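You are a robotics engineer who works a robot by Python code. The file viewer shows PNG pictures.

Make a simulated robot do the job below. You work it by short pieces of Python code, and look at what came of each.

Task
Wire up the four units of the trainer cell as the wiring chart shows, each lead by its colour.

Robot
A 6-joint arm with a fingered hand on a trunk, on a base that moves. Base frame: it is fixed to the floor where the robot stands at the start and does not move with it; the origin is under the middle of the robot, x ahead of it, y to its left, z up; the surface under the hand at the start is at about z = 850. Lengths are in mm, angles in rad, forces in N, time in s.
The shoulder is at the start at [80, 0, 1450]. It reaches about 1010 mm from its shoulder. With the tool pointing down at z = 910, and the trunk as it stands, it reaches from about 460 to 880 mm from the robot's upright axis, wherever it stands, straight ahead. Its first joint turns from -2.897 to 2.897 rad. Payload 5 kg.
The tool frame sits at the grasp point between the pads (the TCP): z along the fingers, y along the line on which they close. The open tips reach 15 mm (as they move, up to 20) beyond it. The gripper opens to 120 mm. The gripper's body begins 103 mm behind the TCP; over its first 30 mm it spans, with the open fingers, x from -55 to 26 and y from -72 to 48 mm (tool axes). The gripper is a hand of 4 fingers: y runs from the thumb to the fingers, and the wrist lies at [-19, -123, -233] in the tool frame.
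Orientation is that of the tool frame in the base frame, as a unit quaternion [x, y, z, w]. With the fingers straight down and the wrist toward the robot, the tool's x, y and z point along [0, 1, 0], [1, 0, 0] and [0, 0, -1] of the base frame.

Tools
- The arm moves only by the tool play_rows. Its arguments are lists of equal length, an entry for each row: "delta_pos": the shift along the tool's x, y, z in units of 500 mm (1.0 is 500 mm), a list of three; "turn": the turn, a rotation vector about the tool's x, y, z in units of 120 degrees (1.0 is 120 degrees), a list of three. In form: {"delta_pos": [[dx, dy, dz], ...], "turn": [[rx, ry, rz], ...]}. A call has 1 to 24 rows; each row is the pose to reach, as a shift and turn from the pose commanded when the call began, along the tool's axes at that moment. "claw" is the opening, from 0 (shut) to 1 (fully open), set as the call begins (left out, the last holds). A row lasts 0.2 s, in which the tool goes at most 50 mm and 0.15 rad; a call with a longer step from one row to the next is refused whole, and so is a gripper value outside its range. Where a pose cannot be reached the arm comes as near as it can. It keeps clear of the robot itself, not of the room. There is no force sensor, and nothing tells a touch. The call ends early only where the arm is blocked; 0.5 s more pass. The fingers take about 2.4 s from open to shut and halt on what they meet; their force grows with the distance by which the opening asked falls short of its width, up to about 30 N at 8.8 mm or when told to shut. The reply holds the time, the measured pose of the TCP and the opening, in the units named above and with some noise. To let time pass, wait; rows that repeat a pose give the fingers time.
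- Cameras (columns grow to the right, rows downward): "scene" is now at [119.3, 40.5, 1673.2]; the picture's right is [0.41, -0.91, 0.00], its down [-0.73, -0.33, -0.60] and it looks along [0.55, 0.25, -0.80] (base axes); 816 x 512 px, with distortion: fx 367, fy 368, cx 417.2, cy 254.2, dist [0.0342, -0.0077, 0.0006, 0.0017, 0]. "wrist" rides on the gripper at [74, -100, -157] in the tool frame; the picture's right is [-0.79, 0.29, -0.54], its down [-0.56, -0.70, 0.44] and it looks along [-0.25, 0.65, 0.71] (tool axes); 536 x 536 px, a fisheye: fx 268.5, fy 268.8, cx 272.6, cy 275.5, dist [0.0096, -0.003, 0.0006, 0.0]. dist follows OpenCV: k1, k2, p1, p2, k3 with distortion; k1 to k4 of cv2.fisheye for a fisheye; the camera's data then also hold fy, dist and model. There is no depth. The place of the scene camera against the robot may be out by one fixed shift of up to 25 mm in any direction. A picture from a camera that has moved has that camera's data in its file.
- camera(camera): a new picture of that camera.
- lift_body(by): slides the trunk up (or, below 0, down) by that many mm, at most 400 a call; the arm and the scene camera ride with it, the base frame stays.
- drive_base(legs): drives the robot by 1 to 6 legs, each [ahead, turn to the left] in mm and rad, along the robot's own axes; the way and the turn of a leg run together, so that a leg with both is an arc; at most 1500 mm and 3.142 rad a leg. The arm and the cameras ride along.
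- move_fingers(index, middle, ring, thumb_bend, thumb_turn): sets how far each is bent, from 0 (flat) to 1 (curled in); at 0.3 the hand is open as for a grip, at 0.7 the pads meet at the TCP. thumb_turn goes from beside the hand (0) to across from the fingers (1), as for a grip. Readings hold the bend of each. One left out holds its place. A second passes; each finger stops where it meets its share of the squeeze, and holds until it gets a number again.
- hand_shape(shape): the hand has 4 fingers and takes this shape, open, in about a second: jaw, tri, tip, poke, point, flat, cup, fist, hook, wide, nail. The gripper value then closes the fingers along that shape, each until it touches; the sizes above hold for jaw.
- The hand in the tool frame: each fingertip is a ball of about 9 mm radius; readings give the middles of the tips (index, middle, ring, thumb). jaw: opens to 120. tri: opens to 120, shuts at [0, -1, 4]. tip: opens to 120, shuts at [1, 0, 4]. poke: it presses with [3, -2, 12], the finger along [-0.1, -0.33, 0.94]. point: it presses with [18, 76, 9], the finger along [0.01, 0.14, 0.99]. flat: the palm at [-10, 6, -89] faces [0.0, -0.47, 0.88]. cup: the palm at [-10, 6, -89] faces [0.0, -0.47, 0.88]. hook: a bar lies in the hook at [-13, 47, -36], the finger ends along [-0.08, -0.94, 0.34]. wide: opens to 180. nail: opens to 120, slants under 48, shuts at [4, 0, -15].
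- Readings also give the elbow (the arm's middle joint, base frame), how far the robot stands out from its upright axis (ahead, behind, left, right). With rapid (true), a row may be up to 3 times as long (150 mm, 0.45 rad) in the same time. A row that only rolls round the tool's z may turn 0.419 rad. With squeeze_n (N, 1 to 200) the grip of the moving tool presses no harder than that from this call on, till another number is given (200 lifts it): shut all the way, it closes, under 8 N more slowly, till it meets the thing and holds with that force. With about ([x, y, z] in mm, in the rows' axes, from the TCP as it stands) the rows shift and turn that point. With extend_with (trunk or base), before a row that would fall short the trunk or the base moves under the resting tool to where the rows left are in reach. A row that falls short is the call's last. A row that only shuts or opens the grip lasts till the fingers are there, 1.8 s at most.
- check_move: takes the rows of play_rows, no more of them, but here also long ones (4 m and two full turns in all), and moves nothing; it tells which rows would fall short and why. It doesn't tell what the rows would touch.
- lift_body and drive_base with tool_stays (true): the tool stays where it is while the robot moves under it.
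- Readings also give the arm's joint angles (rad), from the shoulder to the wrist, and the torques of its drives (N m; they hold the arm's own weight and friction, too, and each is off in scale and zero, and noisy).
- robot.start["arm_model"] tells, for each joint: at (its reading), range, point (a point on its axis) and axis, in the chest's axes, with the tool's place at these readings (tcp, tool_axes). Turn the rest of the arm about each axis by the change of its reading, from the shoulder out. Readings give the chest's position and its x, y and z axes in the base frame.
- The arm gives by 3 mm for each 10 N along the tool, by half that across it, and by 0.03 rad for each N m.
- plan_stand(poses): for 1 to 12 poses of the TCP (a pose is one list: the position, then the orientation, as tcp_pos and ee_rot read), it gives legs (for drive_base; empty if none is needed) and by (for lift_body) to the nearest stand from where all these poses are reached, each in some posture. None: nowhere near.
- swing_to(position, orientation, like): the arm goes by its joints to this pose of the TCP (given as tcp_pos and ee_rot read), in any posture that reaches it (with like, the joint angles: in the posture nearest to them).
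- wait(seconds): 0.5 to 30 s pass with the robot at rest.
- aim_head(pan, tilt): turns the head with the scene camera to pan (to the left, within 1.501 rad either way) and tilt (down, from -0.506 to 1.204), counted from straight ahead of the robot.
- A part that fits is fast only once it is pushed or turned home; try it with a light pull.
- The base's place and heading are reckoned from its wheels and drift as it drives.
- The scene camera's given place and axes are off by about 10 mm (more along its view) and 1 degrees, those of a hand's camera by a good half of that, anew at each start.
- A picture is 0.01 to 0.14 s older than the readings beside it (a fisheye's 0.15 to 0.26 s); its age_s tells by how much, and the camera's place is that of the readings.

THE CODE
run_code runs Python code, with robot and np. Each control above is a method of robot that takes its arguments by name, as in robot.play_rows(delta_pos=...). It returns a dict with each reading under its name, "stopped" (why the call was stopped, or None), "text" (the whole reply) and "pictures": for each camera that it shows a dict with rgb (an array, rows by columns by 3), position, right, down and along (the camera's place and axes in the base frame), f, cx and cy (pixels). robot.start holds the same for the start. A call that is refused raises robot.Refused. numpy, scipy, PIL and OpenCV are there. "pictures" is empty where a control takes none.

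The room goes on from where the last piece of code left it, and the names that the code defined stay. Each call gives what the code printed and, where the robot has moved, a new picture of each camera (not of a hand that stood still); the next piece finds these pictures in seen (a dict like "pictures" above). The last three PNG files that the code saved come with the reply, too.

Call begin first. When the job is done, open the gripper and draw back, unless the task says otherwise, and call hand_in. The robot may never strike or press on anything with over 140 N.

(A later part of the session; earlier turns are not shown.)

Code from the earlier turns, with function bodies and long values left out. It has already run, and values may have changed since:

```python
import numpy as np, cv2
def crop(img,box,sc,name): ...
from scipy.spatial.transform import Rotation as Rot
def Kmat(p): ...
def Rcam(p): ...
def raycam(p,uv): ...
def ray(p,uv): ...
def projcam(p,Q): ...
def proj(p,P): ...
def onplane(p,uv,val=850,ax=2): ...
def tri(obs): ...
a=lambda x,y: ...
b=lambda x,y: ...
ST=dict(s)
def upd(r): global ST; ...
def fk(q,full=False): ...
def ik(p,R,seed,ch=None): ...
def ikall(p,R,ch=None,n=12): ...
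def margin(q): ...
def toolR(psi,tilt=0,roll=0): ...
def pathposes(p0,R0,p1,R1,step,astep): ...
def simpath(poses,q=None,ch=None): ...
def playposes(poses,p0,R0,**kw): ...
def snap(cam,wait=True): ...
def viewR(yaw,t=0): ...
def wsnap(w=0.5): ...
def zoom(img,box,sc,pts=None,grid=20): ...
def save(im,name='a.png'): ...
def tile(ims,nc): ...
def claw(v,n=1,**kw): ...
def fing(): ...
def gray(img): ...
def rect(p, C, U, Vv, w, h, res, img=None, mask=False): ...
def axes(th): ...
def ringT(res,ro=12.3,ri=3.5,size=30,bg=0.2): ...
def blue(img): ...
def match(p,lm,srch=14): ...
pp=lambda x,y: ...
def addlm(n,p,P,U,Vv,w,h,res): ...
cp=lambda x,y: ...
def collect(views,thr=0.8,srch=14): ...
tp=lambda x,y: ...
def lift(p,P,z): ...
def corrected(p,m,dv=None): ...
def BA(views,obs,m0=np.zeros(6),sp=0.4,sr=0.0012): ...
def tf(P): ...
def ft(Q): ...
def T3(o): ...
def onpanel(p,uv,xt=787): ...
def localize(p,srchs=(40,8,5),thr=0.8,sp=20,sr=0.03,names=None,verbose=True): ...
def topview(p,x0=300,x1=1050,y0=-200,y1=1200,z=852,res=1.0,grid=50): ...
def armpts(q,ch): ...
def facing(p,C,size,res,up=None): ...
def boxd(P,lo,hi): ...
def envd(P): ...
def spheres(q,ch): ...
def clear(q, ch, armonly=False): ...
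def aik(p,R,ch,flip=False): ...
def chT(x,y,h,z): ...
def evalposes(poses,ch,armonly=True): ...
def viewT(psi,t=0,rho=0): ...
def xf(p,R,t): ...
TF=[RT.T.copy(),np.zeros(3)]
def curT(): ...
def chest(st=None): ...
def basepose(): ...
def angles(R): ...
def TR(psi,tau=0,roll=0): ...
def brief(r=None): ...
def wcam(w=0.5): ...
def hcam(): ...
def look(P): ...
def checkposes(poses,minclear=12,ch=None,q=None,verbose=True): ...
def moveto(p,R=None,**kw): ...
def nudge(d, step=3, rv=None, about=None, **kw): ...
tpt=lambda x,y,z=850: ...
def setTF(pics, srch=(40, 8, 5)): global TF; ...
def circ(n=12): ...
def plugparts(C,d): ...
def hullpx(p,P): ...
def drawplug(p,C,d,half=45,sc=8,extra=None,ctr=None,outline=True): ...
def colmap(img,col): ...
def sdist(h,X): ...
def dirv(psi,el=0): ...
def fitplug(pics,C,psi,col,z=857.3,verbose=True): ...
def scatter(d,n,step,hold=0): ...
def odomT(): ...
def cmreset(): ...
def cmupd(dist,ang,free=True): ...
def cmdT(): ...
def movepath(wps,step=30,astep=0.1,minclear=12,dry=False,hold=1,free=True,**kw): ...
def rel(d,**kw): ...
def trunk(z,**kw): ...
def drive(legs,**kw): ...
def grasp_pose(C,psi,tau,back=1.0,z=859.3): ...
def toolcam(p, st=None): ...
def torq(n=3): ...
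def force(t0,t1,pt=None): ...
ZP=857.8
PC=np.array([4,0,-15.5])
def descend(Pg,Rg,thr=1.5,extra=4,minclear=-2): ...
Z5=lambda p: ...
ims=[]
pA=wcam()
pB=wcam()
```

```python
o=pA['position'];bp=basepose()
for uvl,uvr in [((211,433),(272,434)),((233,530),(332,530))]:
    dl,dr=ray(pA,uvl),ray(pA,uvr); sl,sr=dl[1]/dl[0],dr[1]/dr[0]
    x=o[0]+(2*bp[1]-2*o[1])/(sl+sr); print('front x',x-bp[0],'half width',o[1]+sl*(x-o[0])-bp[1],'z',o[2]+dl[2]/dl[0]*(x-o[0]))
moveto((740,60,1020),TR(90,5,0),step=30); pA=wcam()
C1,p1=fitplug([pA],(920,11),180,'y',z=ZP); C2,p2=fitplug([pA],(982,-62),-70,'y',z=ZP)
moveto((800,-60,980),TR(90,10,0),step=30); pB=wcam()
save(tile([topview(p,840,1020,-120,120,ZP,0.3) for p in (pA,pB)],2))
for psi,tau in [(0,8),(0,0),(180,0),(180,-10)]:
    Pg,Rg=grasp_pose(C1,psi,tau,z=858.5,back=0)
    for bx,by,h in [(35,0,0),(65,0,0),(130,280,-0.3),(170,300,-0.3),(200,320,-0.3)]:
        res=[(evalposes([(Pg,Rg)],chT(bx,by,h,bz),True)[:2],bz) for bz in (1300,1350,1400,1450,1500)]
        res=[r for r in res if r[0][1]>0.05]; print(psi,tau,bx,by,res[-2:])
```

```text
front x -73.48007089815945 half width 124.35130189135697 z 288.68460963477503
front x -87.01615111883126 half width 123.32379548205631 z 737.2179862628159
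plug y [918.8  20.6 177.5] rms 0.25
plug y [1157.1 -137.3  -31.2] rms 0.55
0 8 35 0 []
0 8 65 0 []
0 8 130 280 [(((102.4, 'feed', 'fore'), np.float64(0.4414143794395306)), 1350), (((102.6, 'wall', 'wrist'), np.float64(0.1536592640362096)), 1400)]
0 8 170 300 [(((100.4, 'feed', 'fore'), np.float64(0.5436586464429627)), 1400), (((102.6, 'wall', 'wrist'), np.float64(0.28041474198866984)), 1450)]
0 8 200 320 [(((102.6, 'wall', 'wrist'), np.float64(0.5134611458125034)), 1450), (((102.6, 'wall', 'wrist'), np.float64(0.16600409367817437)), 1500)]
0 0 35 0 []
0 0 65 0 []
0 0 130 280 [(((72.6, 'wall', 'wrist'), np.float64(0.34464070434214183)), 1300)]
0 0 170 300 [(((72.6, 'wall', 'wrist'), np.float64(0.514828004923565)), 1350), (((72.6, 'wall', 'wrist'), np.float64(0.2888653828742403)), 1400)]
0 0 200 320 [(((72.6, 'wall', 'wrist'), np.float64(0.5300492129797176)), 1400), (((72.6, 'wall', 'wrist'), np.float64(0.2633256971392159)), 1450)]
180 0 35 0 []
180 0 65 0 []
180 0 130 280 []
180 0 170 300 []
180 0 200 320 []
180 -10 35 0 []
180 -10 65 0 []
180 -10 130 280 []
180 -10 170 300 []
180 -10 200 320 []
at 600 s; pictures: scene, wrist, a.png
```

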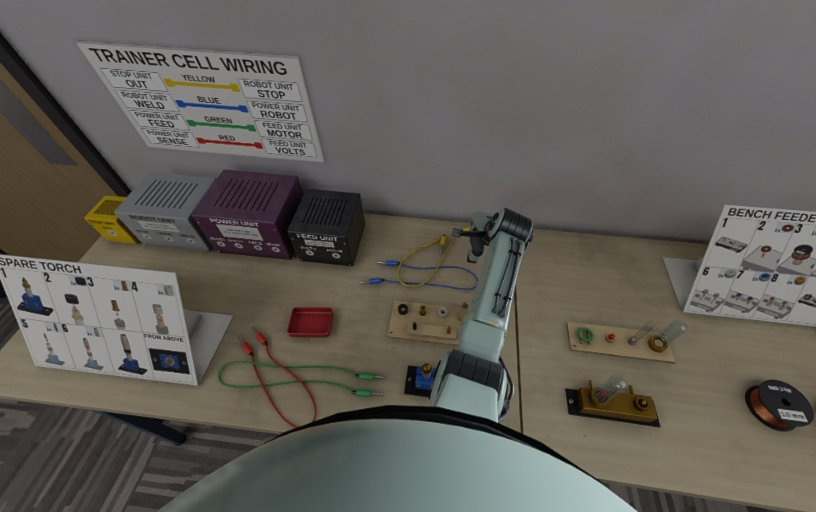

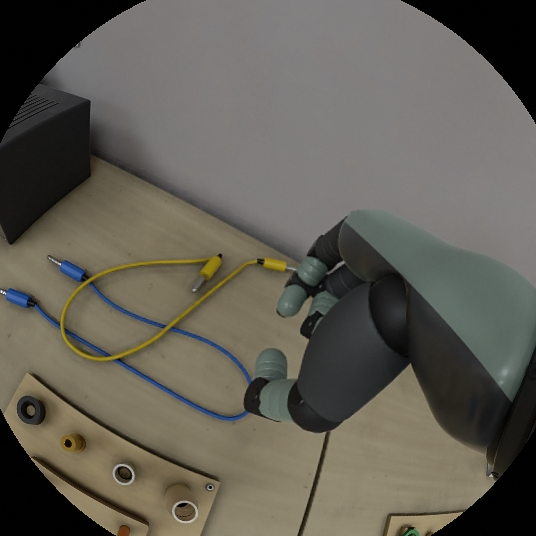

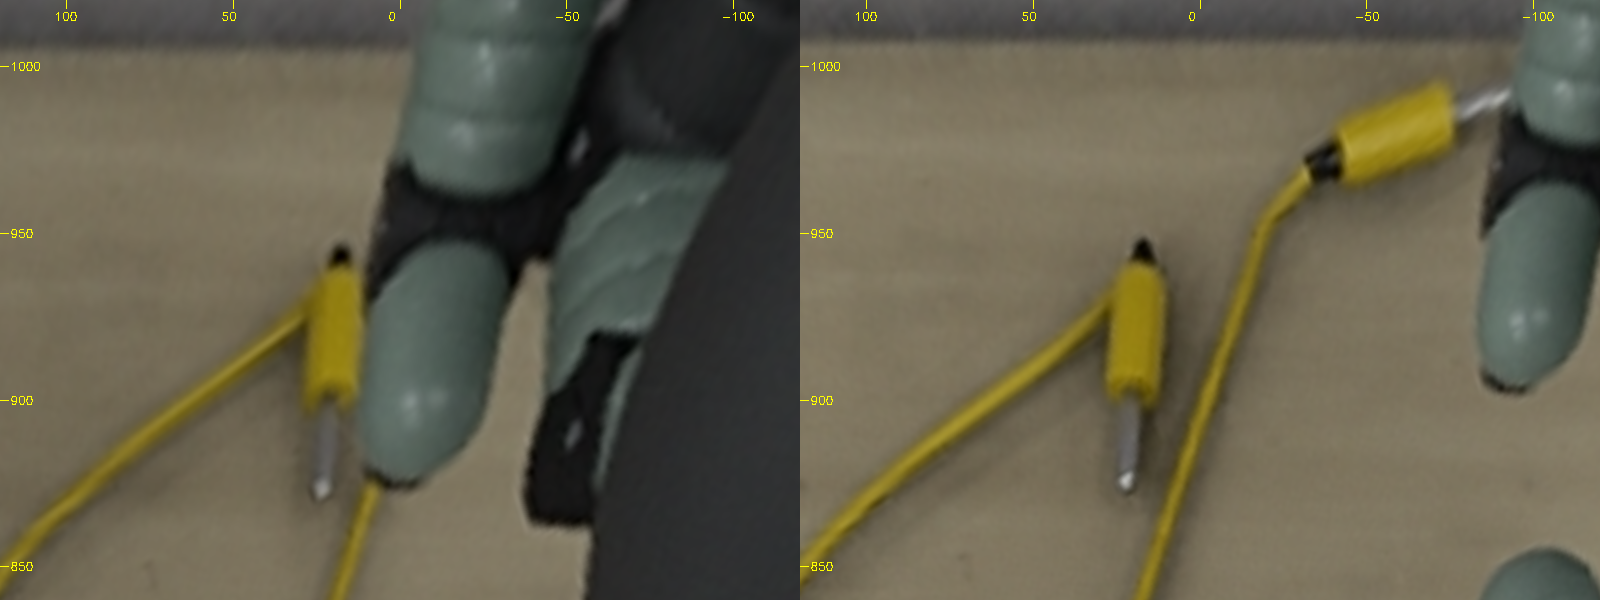

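```python
def wrap(a_): return (a_+np.pi)%(2*np.pi)-np.pi
def travelpose(ahead=600,left=0,z=1300):
    bp=basepose();c,s_=np.cos(bp[2]),np.sin(bp[2])
    return np.array([bp[0]+c*ahead-s_*left,bp[1]+s_*ahead+c*left,z]),TR(np.degrees(bp[2])+90,5,-20)
def legs_to(x,y,h=None,rev=False):
    bp=basepose();d=np.array([x,y])-bp[:2];D=np.linalg.norm(d);a_=np.arctan2(d[1],d[0])+(np.pi if rev else 0)
    L_=[[0,wrap(a_-bp[2])],[-D if rev else D,0]]
    if h is not None: L_.append([0,wrap(h-a_)])
    return [l for l in L_ if abs(l[0])>1 or abs(l[1])>0.004]
movepath([((720,0,1120),TR(90,5,0)),travelpose(620,0,1250)],step=40); brief()
drive([[-150,0]]); brief()
drive(legs_to(70,345,0)); brief()
look((700,500,950)); h=hcam(); hl=localize(h,(40,8,5),thr=0.7)
```

```text
t 602.1 tcp [ 658.3   -0.5 1250. ] psi,tau,roll [ 90.1   5.1 -20. ] q [0.112, 0.222, 0.0, 2.325, 0.162, -1.555, -0.01] grip 29.8 base [  36.21   -1.12    0.   1552.12]
t 605.2 tcp [ 507.3   -2.8 1250. ] psi,tau,roll [ 89.8   4.9 -20. ] q [0.112, 0.222, 0.0, 2.325, 0.162, -1.555, -0.01] grip 29.8 base [-113.12   -0.96   -0.   1554.03]
t 615.8 tcp [ 673.2  394.2 1250. ] psi,tau,roll [ 92.8   5.1 -20. ] q [0.115, 0.22, 0.0, 2.323, 0.166, -1.553, -0.014] grip 29.8 base [  52.25  362.89    0.05 1554.09]
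loc n 34 med 0.07 out 0 d [11.654 -9.08  -0.681 -1.271  0.147 -9.646] sd [0.8 0.7 0.8 0.6 1.  0.5]
at 617 s; pictures: scene, wrist
```

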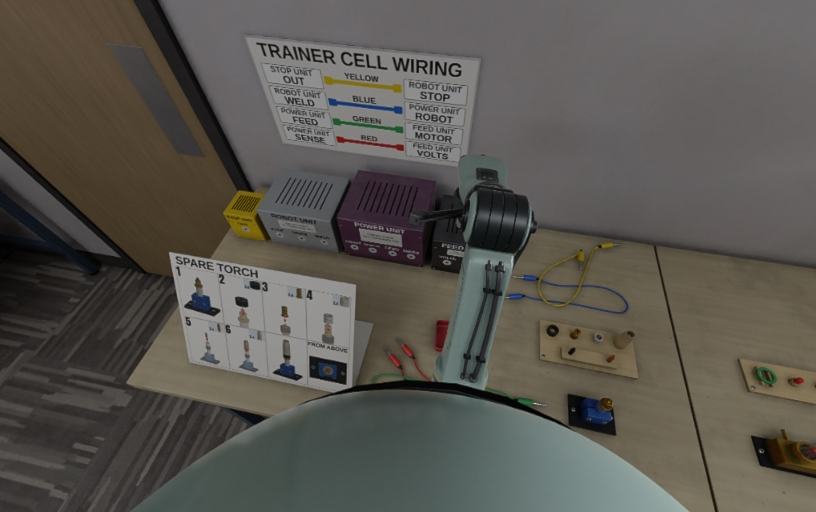

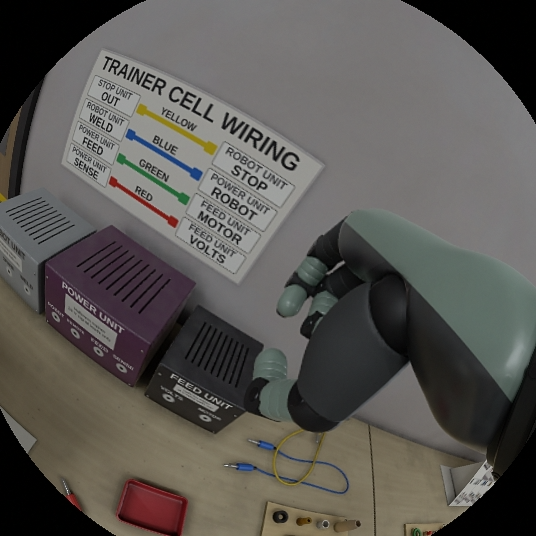

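```python
def coarseTF():
    global TF
    h=hcam(); q=localize(h,(60,8,5),thr=0.7,sp=60,sr=0.06)
    if q is None: return
    th=Rot.from_matrix(Rcam(q)@Rcam(h).T).as_rotvec()[2]; R=Rot.from_euler('z',th).as_matrix()
    t=q['position']-R@h['position']; t[2]=0
    TF=[R@TF[0],R@TF[1]+t]
coarseTF(); brief()
drive([[0,-basepose()[2]],[195-basepose()[0],0]]); coarseTF(); brief()
moveto((690,330,1080),TR(90,5,-5),step=40); pA=wcam()
moveto((700,230,1040),TR(110,5,0),step=40); pB=wcam()
pA,pB=setTF([pA,pB],(10,5)); brief()
```

```text
loc n 34 med 0.06 out 0 d [11.723 -9.05  -0.646 -1.273  0.216 -9.662] sd [0.8 0.7 0.8 0.6 1.  0.5]
t 616.8 tcp [ 685.1  380.2 1250. ] psi,tau,roll [ 92.2   5.1 -20. ] q [0.115, 0.22, 0.0, 2.323, 0.166, -1.553, -0.014] grip 29.8 base [  63.94  354.84    0.04 1554.09]
loc n 33 med 0.07 out 0 d [-0.8   -0.387 -0.987 -1.526  0.064 -0.02 ] sd [0.8 0.6 0.6 0.5 1.  0.5]
t 620.2 tcp [ 808.9  353.7 1250.1] psi,tau,roll [ 89.9   5.  -20. ] q [0.113, 0.22, 0.0, 2.323, 0.162, -1.553, -0.012] grip 29.8 base [ 187.88  353.12   -0.   1555.2 ]
loc n 25 med 0.03 out 0 d [-4.279  0.743  0.495  0.414  0.051  1.154] sd [0.2 0.2 0.2 0.4 0.5 0.4]
loc n 26 med 0.04 out 0 d [-2.807  0.779 -1.172  0.076  0.062  0.007] sd [0.2 0.2 0.2 0.4 0.5 0.3]
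TF step [-3.554  0.782 -0.241  0.309  0.004  0.802] per view [[-0.7, -0.0, 0.7, 0.1, 0.1, 0.3], [0.7, 0.0, -0.9, -0.4, 0.0, -0.9]]
t 624.6 tcp [ 693.7  230.  1039.8] psi,tau,roll [109.9   5.   -0.2] q [0.557, 0.068, 0.0, 1.977, 0.546, -1.651, -0.721] grip 29.8 base [ 184.03  353.72   -0.   1554.97]
at 625 s; pictures: scene, wrist
```

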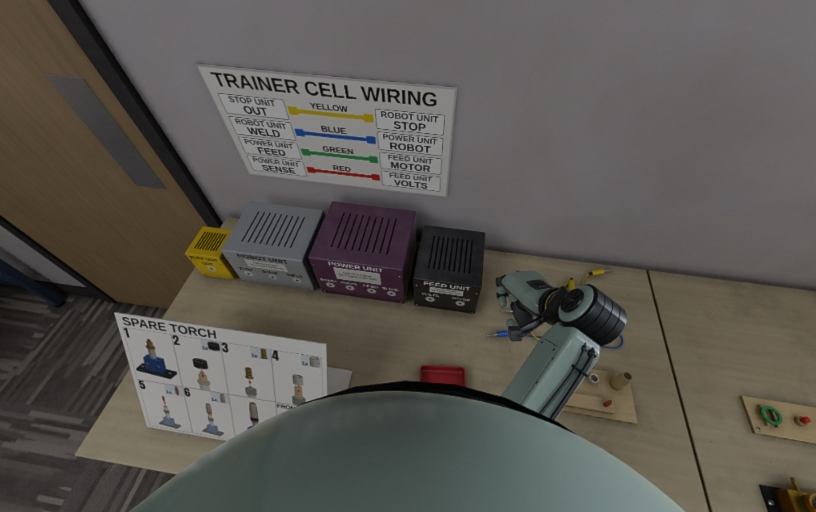

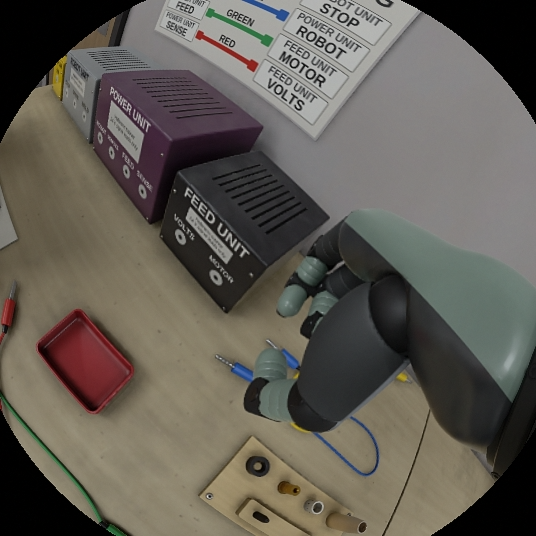

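```python
moveto((740,100,1130),TR(60,5,-10),step=40); trunk(1420)
moveto((860,10,920),TR(0,8,0),step=25); brief(); pA=wcam()
moveto((850,-40,900),TR(0,8,0),step=25); brief(); pB=wcam()
save(tile([topview(p,760,1020,-120,140,854,0.33) for p in (pA,pB)],2))
save(zoom(pB['rgb'],(60,220,360,480),4),'b.png')
```

```text
t 632.9 tcp [859.6   8.6 919.2] psi,tau,roll [-0.   8.   0.1] q [0.389, 0.565, 0.0, 1.274, -0.543, -1.461, 1.183] grip 29.8 base [ 183.92  354.62   -0.   1417.87]
t 634.6 tcp [852.1 -38.3 899.7] psi,tau,roll [-0.   7.9  0.1] q [0.466, 0.599, 0.0, 1.162, -0.52, -1.354, 1.157] grip 29.8 base [ 183.56  354.97   -0.   1417.87]
at 635 s; pictures: scene, wrist, a.png, b.png
```

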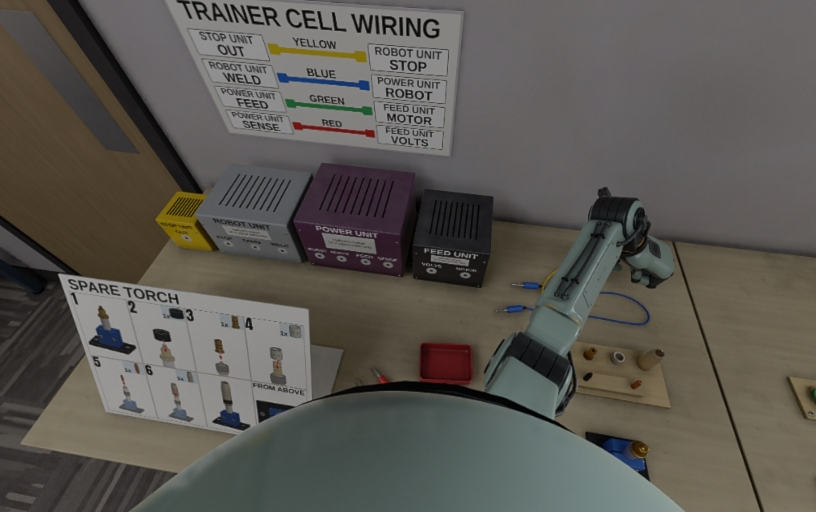

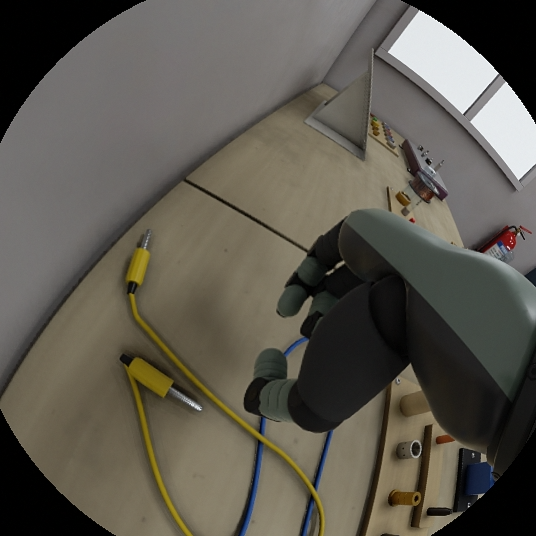

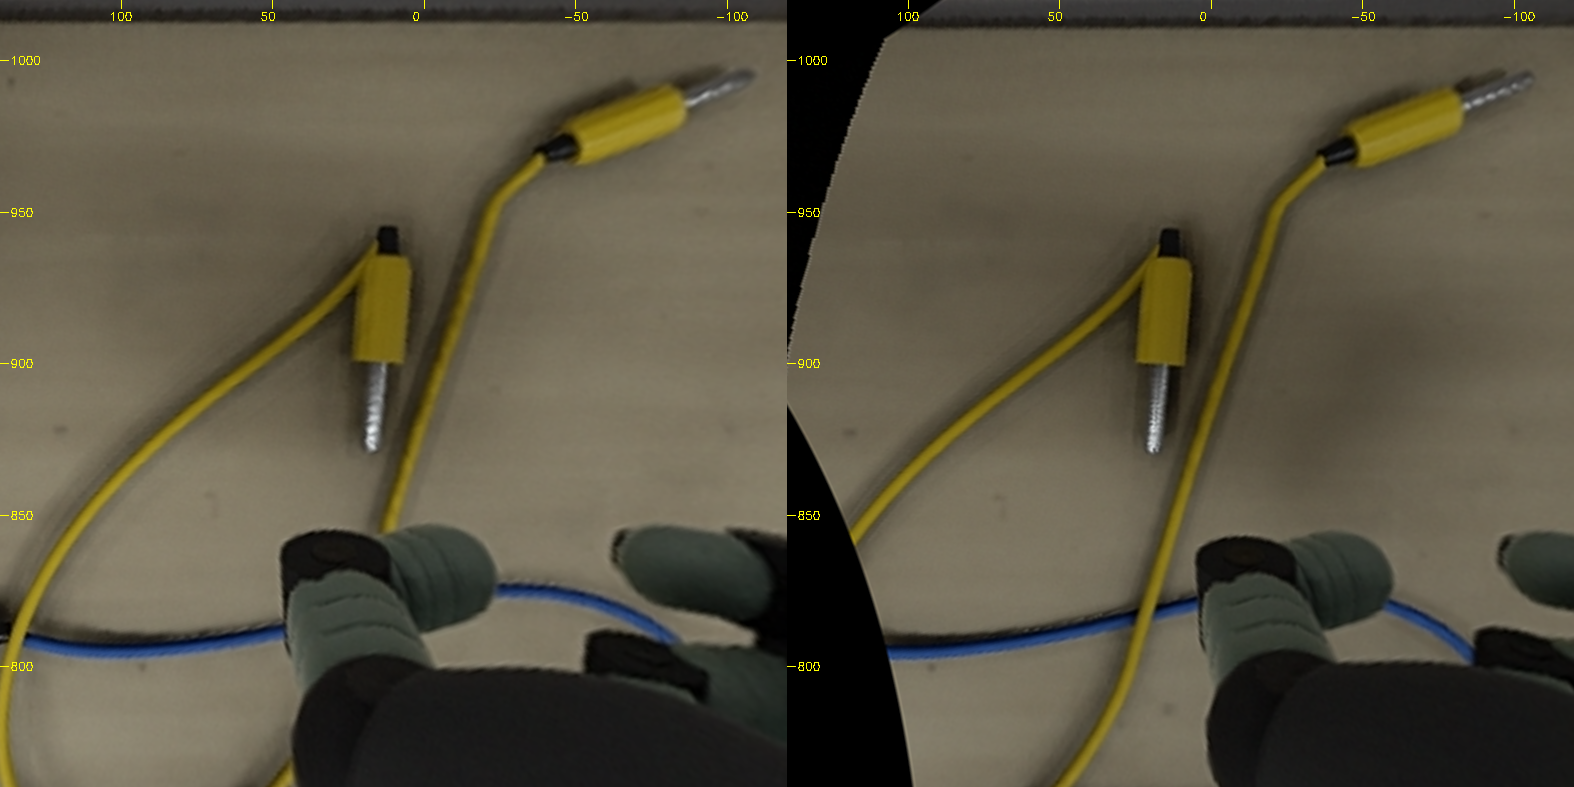

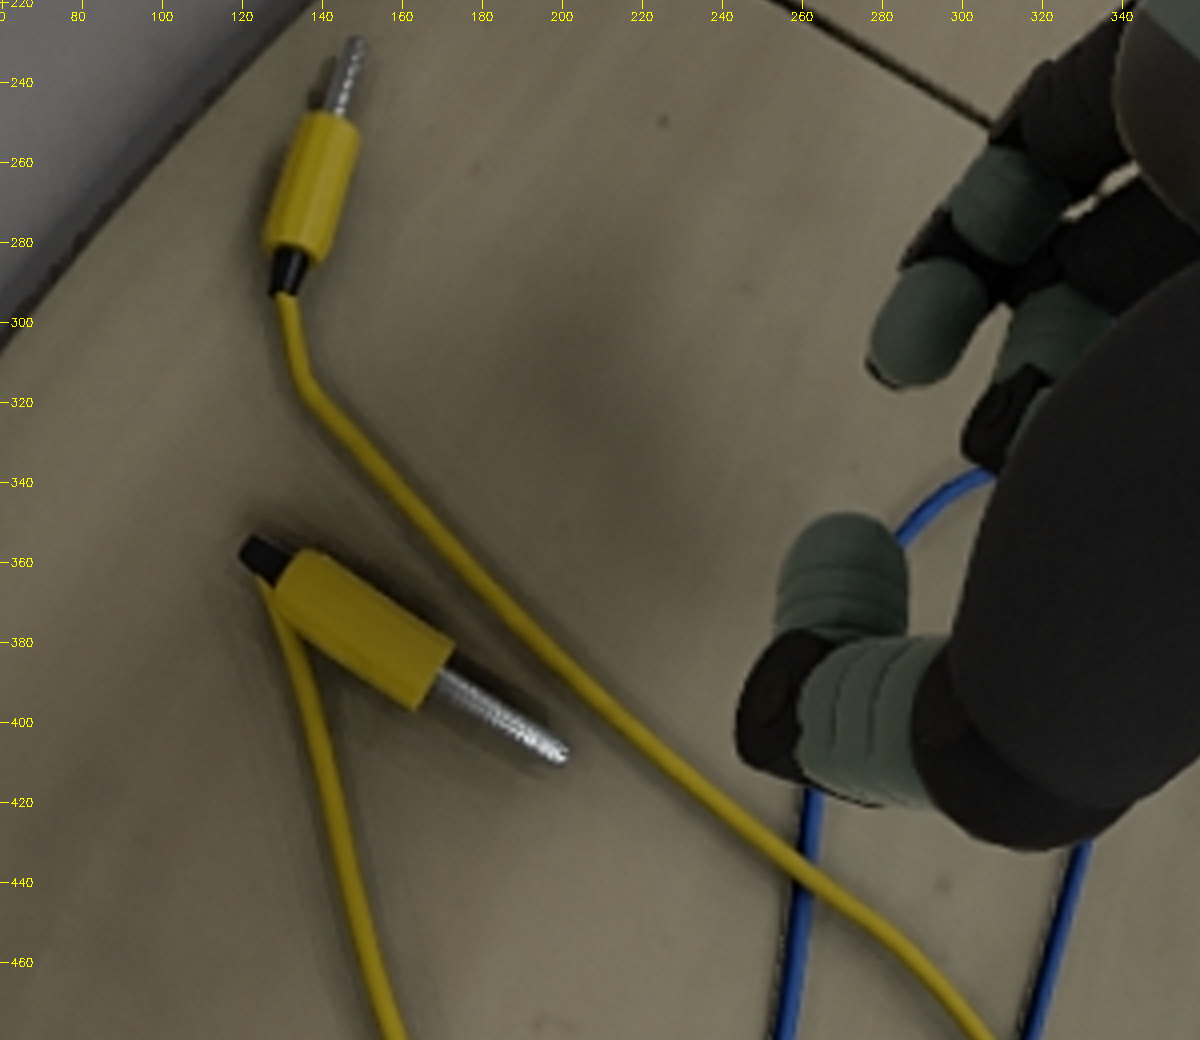

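```python
claw(0.03,n=2,squeeze_n=3); upd(robot.wait(seconds=0.5)); fing()
Pg,Rg=grasp_pose((851,48),0,8,back=0,z=860)
moveto(Pg+[0,0,40],Rg,step=20); moveto(Pg+[0,0,8],Rg,step=8,minclear=-3); moveto(Pg,Rg,step=3,minclear=-3); brief()
rel((0,-62,0),step=6,minclear=-3,free=False); rel((0,4,45),step=8,minclear=-3)
claw(0.2); rel((0,-20,10),step=10); pA=wcam(); fing()
C1,p1=fitplug([pA],(918,17),177,'y',z=ZP)
save(topview(pA,760,1020,-120,140,854,0.3))
```

```text
nail 3.5 [0.74, 0.93, 0.95, 0.5, 1.0] [[4.8, 11.2, -14.4], [-11.3, -3.6, -54.9], [-33.2, -8.1, -64.7], [2.6, -11.3, -17.3]]
t 641.6 tcp [849.8  49.1 844.6] psi,tau,roll [-0.   7.9  0.2] q [0.33, 0.48, 0.0, 1.199, -0.576, -1.356, 1.318] grip 3.5 base [ 183.73  354.74   -0.   1417.87]
nail 23.0 [0.72, 0.93, 0.95, 0.48, 1.0] [[3.3, 20.9, -13.7], [-11.3, -3.6, -54.9], [-33.2, -8.1, -64.7], [2.4, -21.3, -16.0]]
plug y [917.9  19.2 177.3] rms 0.27
at 648 s; pictures: scene, wrist, a.png
```

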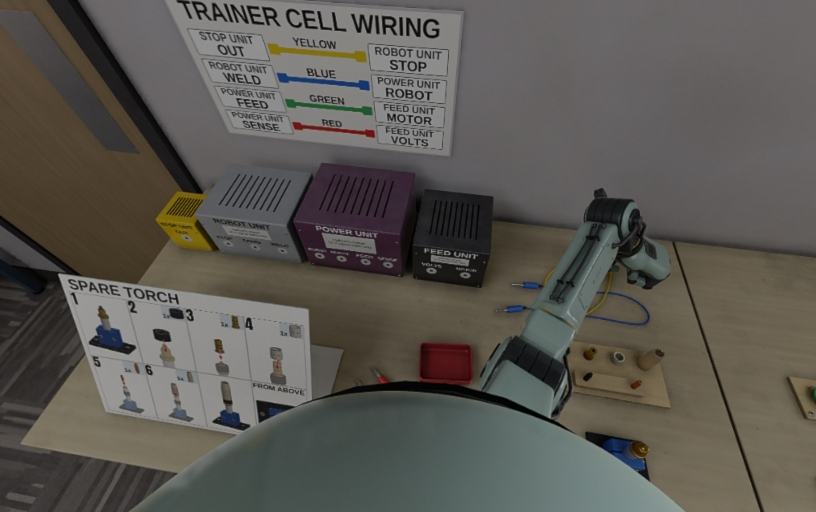

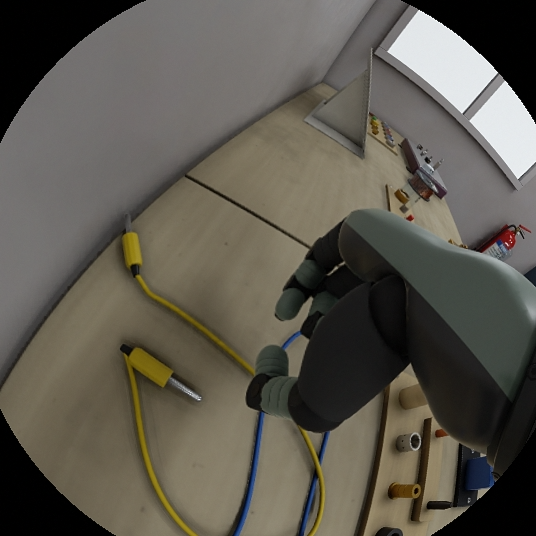

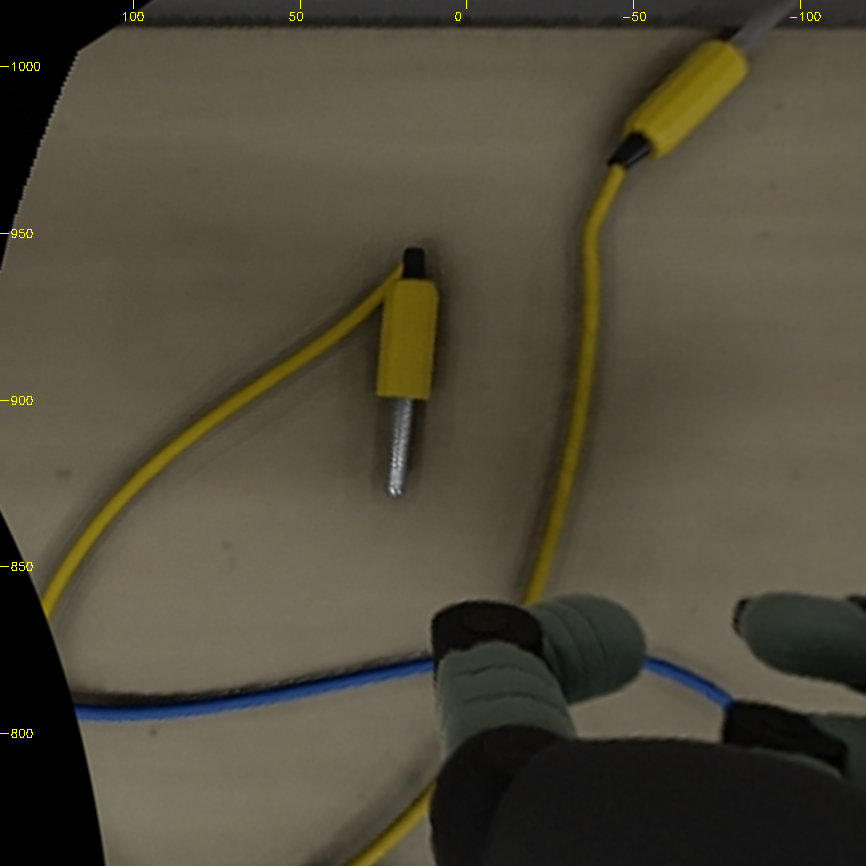

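```python
def pick(C,psi,tau=8,back=1.0,op=0.2,lift=25,sq=10,minclear=-2):
    Pg,Rg=grasp_pose(C,psi,tau,back=back,z=858.5)
    if abs(ST['grip_width']-op*115)>4: claw(op,n=2)
    if not moveto(Pg+[0,0,40],Rg,step=20,minclear=minclear): return False
    if not moveto(Pg+[0,0,18],Rg,step=8,minclear=minclear): return False
    moveto(Pg+[0,0,7],Rg,step=4,minclear=minclear); t0=torq(4)
    moveto(Pg+[0,0,2],Rg,step=2,minclear=minclear)
    for k in range(7):
        F=force(t0,torq(3))
        if F[2]>1.5: break
        rel((0,0,-1),step=2,free=False,minclear=minclear-6)
    print('  touch: ball z %.1f F'%(curT()[0][2]-Pg[2]+858.5),F.round(1),'xy err',(curT()[0]-Pg)[:2].round(1))
    i0=Z5(wcam(0))
    claw(0,n=3,squeeze_n=5); upd(robot.wait(seconds=1.0)); claw(0,n=2,squeeze_n=sq); upd(robot.wait(seconds=0.5))
    rel((0,0,lift),step=4,minclear=minclear-6); fing(); w=wcam()
    save(tile([i0,Z5(w)],2),'pick.png'); return True
Z5=lambda p:zoom(p['rgb'],(195,270,335,385),5,grid=10)
pick(C1,p1-180,8,back=6); brief()
```

```text
touch: ball z 859.2 F [0.8 0.7 2. ] xy err [1.1 1.1]
nail 6.8 [0.74, 1.0, 1.0, 0.48, 1.0] [[4.8, 10.6, -13.7], [-11.3, -1.6, -69.5], [-33.2, -5.0, -76.8], [2.2, -17.5, -16.1]]
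t 663.0 tcp [909.4  21.5 869.2] psi,tau,roll [-2.8  8.  -0.3] q [0.332, 0.716, 0.0, 0.852, -0.611, -1.288, 1.424] grip 6.8 base [ 183.64  354.76   -0.   1418.37]
at 663 s; pictures: scene, wrist, pick.png
```

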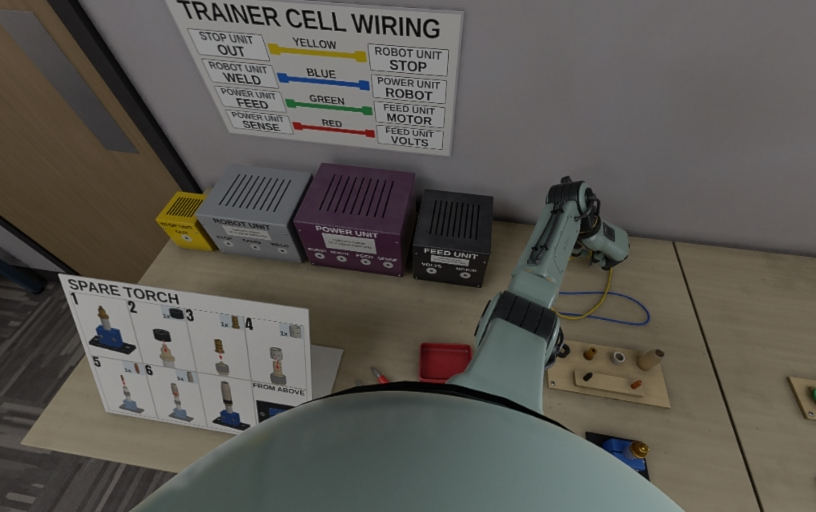

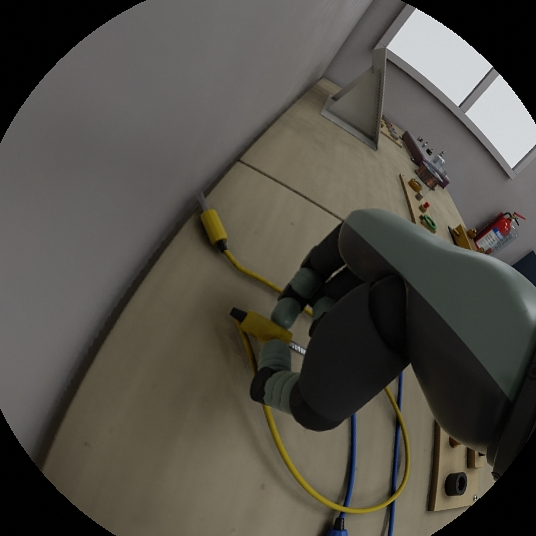

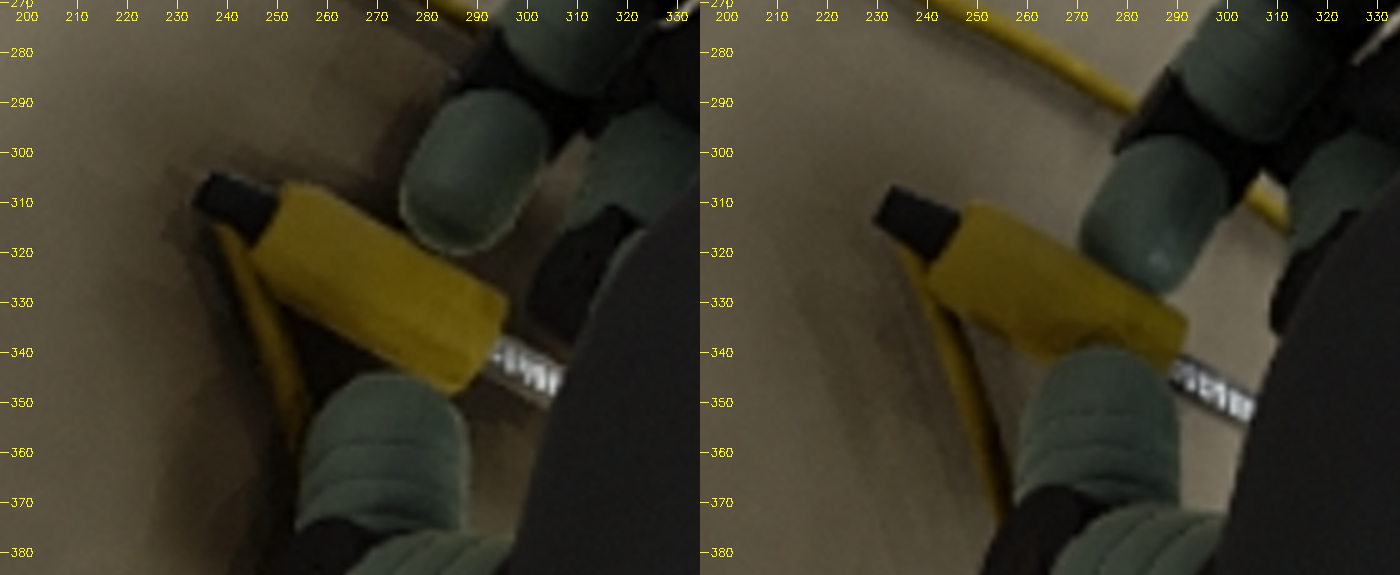

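```python
def pose_at(P,psi,tau=8,roll=0):
    R=TR(psi,tau,roll); return np.array(P,float)-R@PC,R
def simwp(wps,ch,q=None):
    p0,R0=cmdT();poses=[]
    for p1,R1 in wps: poses+=pathposes(p0,R0,np.array(p1,float),R1,30,0.1);p0,R0=np.array(p1,float),R1
    q=aik(*poses[0],ch)
    return checkposes(poses,0,ch,q)
wpY=[pose_at((880,30,940),10),pose_at((780,130,990),70),pose_at((700,300,960),120),pose_at((690,500,920),170),pose_at((700,670,890),180),pose_at((700,670,865),180)]
cp,cR=chest()
for bz in [1418,1480,1550]:
    print(bz); simwp(wpY[:2],(np.r_[cp[:2],bz],cR))
    for w in wpY: q=aik(*w,(np.r_[cp[:2],bz],cR)); print('  ',None if q is None else (q.round(2),clear(q,(np.r_[cp[:2],bz],cR))))
```

```text
1418
check ok (52.7, 'table', 'hand10') margin 0.44 jump 0.15 [ 0.55  0.28  0.    1.91  0.23 -1.57 -0.08]
   (array([ 0.37,  0.55,  0.  ,  1.31, -0.48, -1.41,  1.04]), (89.6, 'table', 'hand10'))
   (array([ 0.55,  0.28,  0.  ,  1.91,  0.23, -1.57, -0.08]), (104.4, 'board', 'hand8'))
   (array([ 0.43,  0.12,  0.  ,  2.03,  0.6 , -1.79, -0.66]), (20.8, 'feed', 'hand12'))
   (array([-0.03,  0.23,  0.  ,  1.75,  0.7 , -1.88, -1.06]), (20.3, 'power', 'hand4'))
   (array([-0.37,  0.38,  0.  ,  1.44,  0.65, -1.66, -1.04]), (6.9, 'power', 'hand1'))
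   (array([-0.37,  0.38,  0.  ,  1.38,  0.64, -1.6 , -1.08]), (1.3, 'power', 'flange'))
1480
check ok (52.7, 'table', 'hand10') margin 0.56 jump 0.19 [ 0.55  0.22  0.    1.8   0.23 -1.4  -0.12]
   (array([ 0.37,  0.54,  0.  ,  1.16, -0.5 , -1.26,  1.12]), (89.6, 'table', 'hand10'))
   (array([ 0.55,  0.22,  0.  ,  1.8 ,  0.23, -1.4 , -0.12]), (104.4, 'board', 'hand8'))
   (array([ 0.43,  0.06,  0.  ,  1.91,  0.59, -1.64, -0.76]), (20.8, 'feed', 'hand12'))
   (array([-0.03,  0.2 ,  0.  ,  1.61,  0.67, -1.75, -1.17]), (20.3, 'power', 'hand4'))
   (array([-0.37,  0.37,  0.  ,  1.27,  0.64, -1.51, -1.14]), (6.9, 'power', 'hand1'))
   (array([-0.37,  0.38,  0.  ,  1.19,  0.65, -1.45, -1.19]), (1.3, 'power', 'flange'))
1550
unreachable [899.501  23.063 887.175]
   (array([ 0.37,  0.56,  0.  ,  0.91, -0.55, -1.06,  1.24]), (89.6, 'table', 'hand10'))
   (array([ 0.55,  0.18,  0.  ,  1.65,  0.24, -1.21, -0.17]), (104.4, 'board', 'hand8'))
   (array([ 0.43,  0.03,  0.  ,  1.74,  0.59, -1.47, -0.88]), (20.8, 'feed', 'hand12'))
   (array([-0.03,  0.2 ,  0.  ,  1.41,  0.66, -1.59, -1.3 ]), (20.3, 'power', 'hand4'))
   (array([-0.37,  0.41,  0.  ,  1.01,  0.66, -1.34, -1.28]), (6.9, 'power', 'hand1'))
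   (array([-0.37,  0.43,  0.  ,  0.89,  0.68, -1.26, -1.34]), (1.3, 'power', 'flange'))
at 663 s; pictures: none, as the robot has not moved
```

```python
wpY=[pose_at((880,30,940),10),pose_at((770,120,1000),70),pose_at((680,300,980),115),pose_at((680,480,930),145,5)]
if movepath(wpY,step=15,astep=0.07,dry=True): movepath(wpY,step=15,astep=0.07)
brief(); fing(); look((780,300,860))
for psi in [145,155,165]:
    for P in [(680,650,858),(690,620,858),(690,680,858)]:
        w=pose_at(P,psi,6); print(psi,P,evalposes([w],chest())[:2],evalposes([pose_at(P,psi-180,8)],chT(620,1410,-np.pi/2,1420))[:2])
```

```text
check ok (34.0, 'power', 'hand12') margin 0.19 jump 0.12 [-0.    0.06  0.    2.01  0.57 -1.7  -0.75]
t 673.4 tcp [680.4 478.6 914.6] psi,tau,roll [145.2   4.7  -0.2] q [0.002, 0.059, 0.0, 2.023, 0.569, -1.705, -0.75] grip 6.8 base [ 183.56  354.97   -0.   1418.37]
nail 6.8 [0.74, 1.0, 1.0, 0.48, 1.0] [[4.8, 10.6, -13.7], [-11.3, -1.6, -69.5], [-33.2, -5.0, -76.8], [2.3, -17.0, -16.0]]
145 (680, 650, 858) ((49.3, 'sign', 'fore'), np.float64(0.677843780973983)) ((52.0, 'robot', 'wrist'), np.float64(0.8700161000497142))
145 (690, 620, 858) ((70.4, 'power', 'flange'), np.float64(0.6469541192971335)) ((42.1, 'power', 'wrist'), np.float64(0.7680255601024684))
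145 (690, 680, 858) ((33.6, 'sign', 'fore'), np.float64(0.7109174611236937)) ((44.5, 'robot', 'wrist'), np.float64(0.8178650974506869))
155 (680, 650, 858) ((59.5, 'sign', 'fore'), np.float64(0.6032023553892221)) ((59.3, 'prop', 'fore'), np.float64(0.9276291202370179))
155 (690, 620, 858) ((54.7, 'power', 'flange'), np.float64(0.568460852066079)) ((61.4, 'power', 'wrist'), np.float64(0.8006286157474025))
155 (690, 680, 858) ((43.7, 'sign', 'fore'), np.float64(0.6419091998322402)) ((62.5, 'robot', 'wrist'), np.float64(0.8784263862051462))
165 (680, 650, 858) ((49.0, 'power', 'flange'), np.float64(0.5227107454563742)) ((44.5, 'prop', 'fore'), np.float64(0.9563284203735525))
165 (690, 620, 858) ((39.1, 'power', 'flange'), np.float64(0.4859463764106824)) ((52.8, 'prop', 'fore'), np.float64(0.8063061873832753))
165 (690, 680, 858) ((39.0, 'power', 'flange'), np.float64(0.5657922042348367)) ((51.7, 'prop', 'fore'), np.float64(0.918266128904166))
at 675 s; pictures: scene, wrist
```

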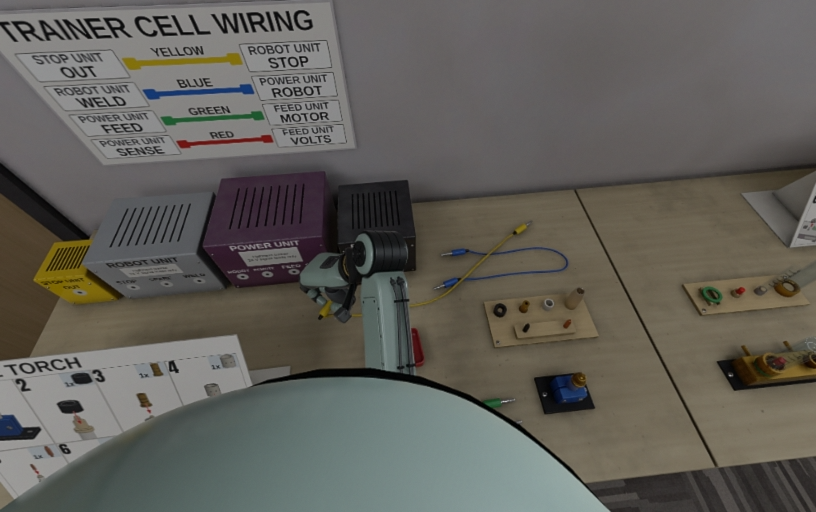

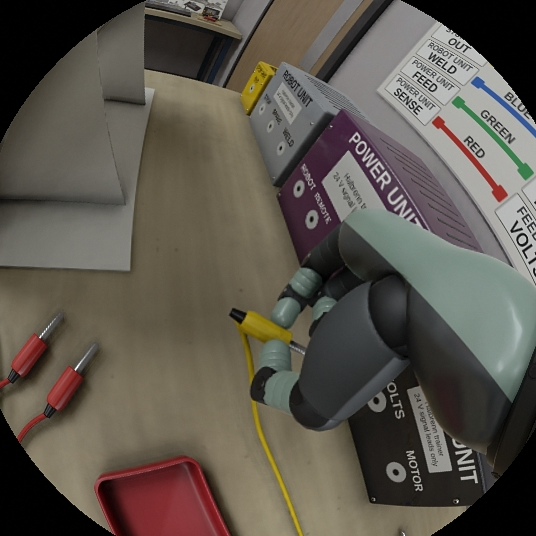

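```python
def place(P,psi,tau=8,op=0.22,minclear=-6):
    Pg,Rg=pose_at((P[0],P[1],858.8),psi,tau)
    if not moveto(Pg+[0,0,10],Rg,step=12,minclear=minclear): return False
    t0=torq(3); moveto(Pg+[0,0,3],Rg,step=3,minclear=minclear)
    for k in range(5):
        F=force(t0,torq(3))
        if F[2]>1.2: break
        rel((0,0,-1),step=2,free=False,minclear=minclear)
    print('  down at ball z %.1f'%(curT()[0][2]-Pg[2]+858.8),F.round(1))
    claw(op,n=3); upd(robot.wait(seconds=0.5)); rel((0,0,45),step=8,minclear=minclear); return True
place((680,575),152,7); brief()
moveto(*pose_at((690,520,960),150,5),step=20); pA=wcam()
look((800,250,860)); h=localize(hcam(),(10,5),thr=0.7)
save(topview(h,540,1020,-150,750,855,0.6))
```

```text
down at ball z 860.7 [0.1 0.7 3.5]
t 688.1 tcp [680.6 572.8 889.2] psi,tau,roll [152.4   7.1  -0.1] q [-0.215, 0.112, 0.0, 1.869, 0.55, -1.599, -0.709] grip 27.1 base [ 183.65  354.86   -0.   1418.37]
loc n 28 med 0.07 out 0 d [ 3.732 -5.724 -0.809 -1.517 -1.164 -0.699] sd [0.5 0.4 0.5 0.3 0.7 0.3]
at 691 s; pictures: scene, wrist, a.png
```

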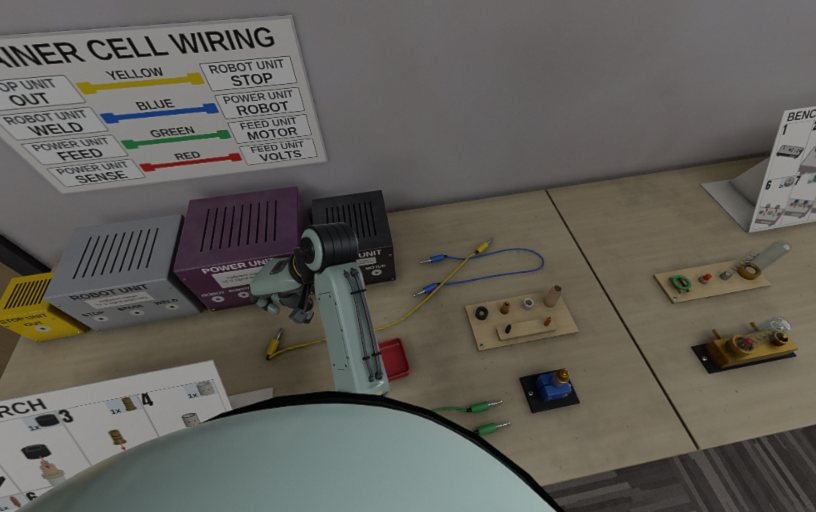

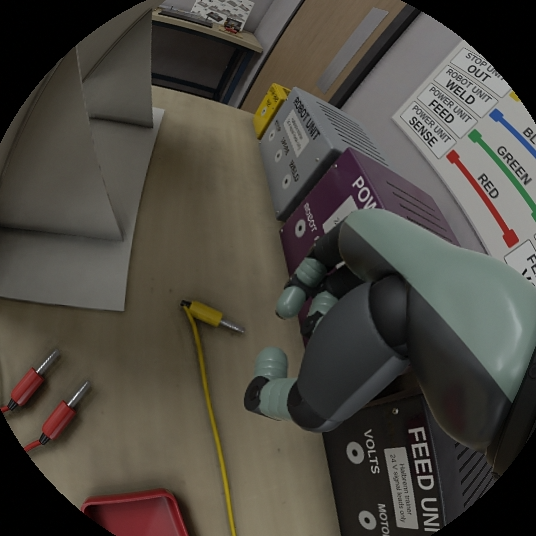

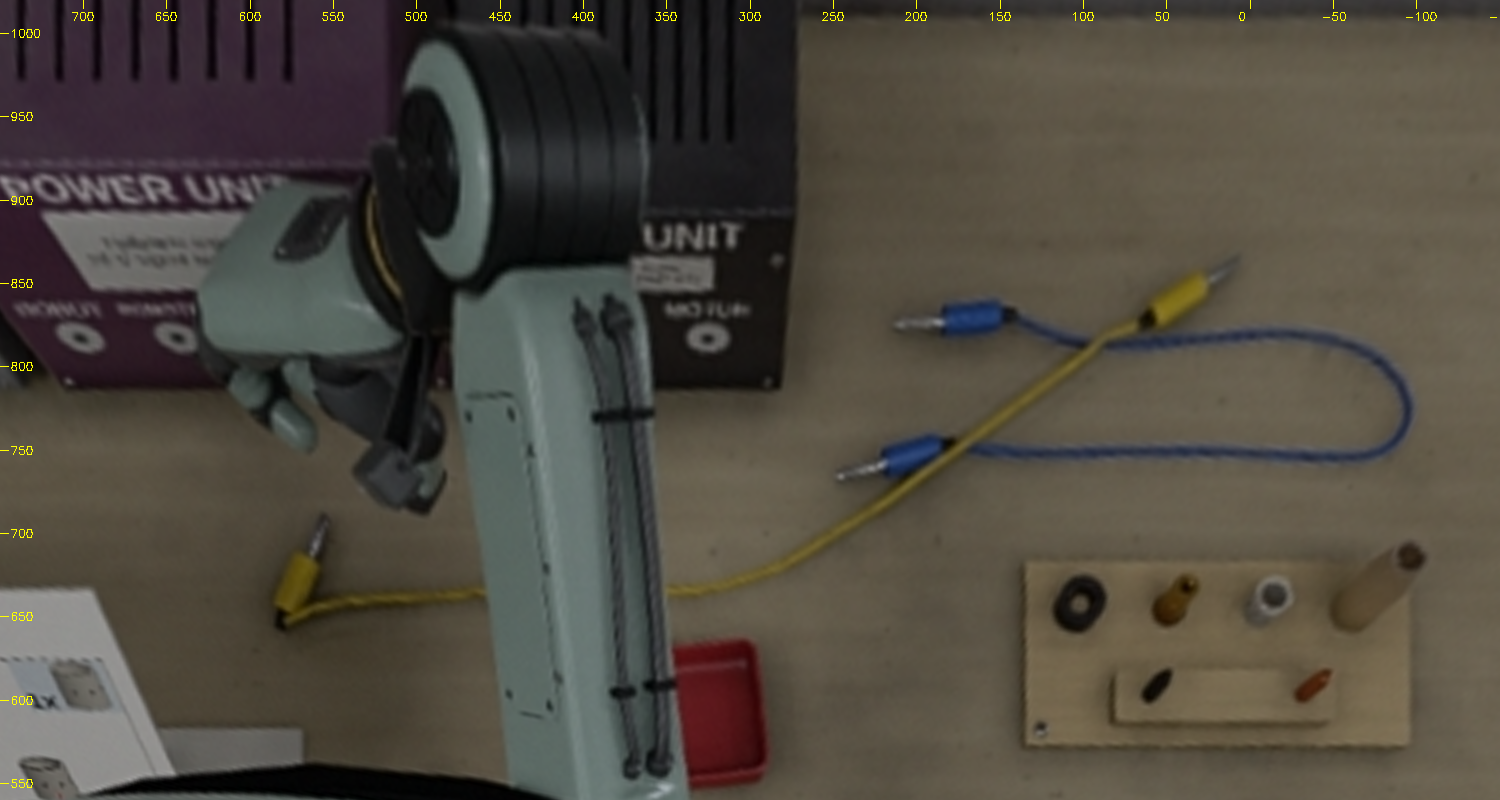

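```python
movepath([pose_at((670,330,1000),120,5),pose_at((780,60,980),100,8),pose_at((840,-10,915),105,8)],step=30); pA=wcam()
C2,p2=fitplug([pA],(838,42),-55,'y',z=ZP)
claw(0.03,n=2,squeeze_n=3)
Pg,Rg=pose_at((853,-28,860),105,8)
moveto(Pg+[0,0,8],Rg,step=10,minclear=-3); moveto(Pg,Rg,step=3,minclear=-3)
rel((-42,0,0),step=6,minclear=-3,free=False); rel((4,0,45),step=8,minclear=-3); claw(0.2)
moveto(*pose_at((850,5,915),120,8),step=15); pA=wcam()
C2,p2=fitplug([pA],C2,p2,'y',z=ZP)
save(topview(pA,720,920,-60,260,854,0.25))
```

```text
plug y [834.8  44.7 -56.8] rms 0.11
unreachable [853.467 -29.742 852.094]
unreachable [852.225 -27.92  849.581]
plug y [836.6  43.3 -57.2] rms 0.12
at 705 s; pictures: scene, wrist, a.png
```

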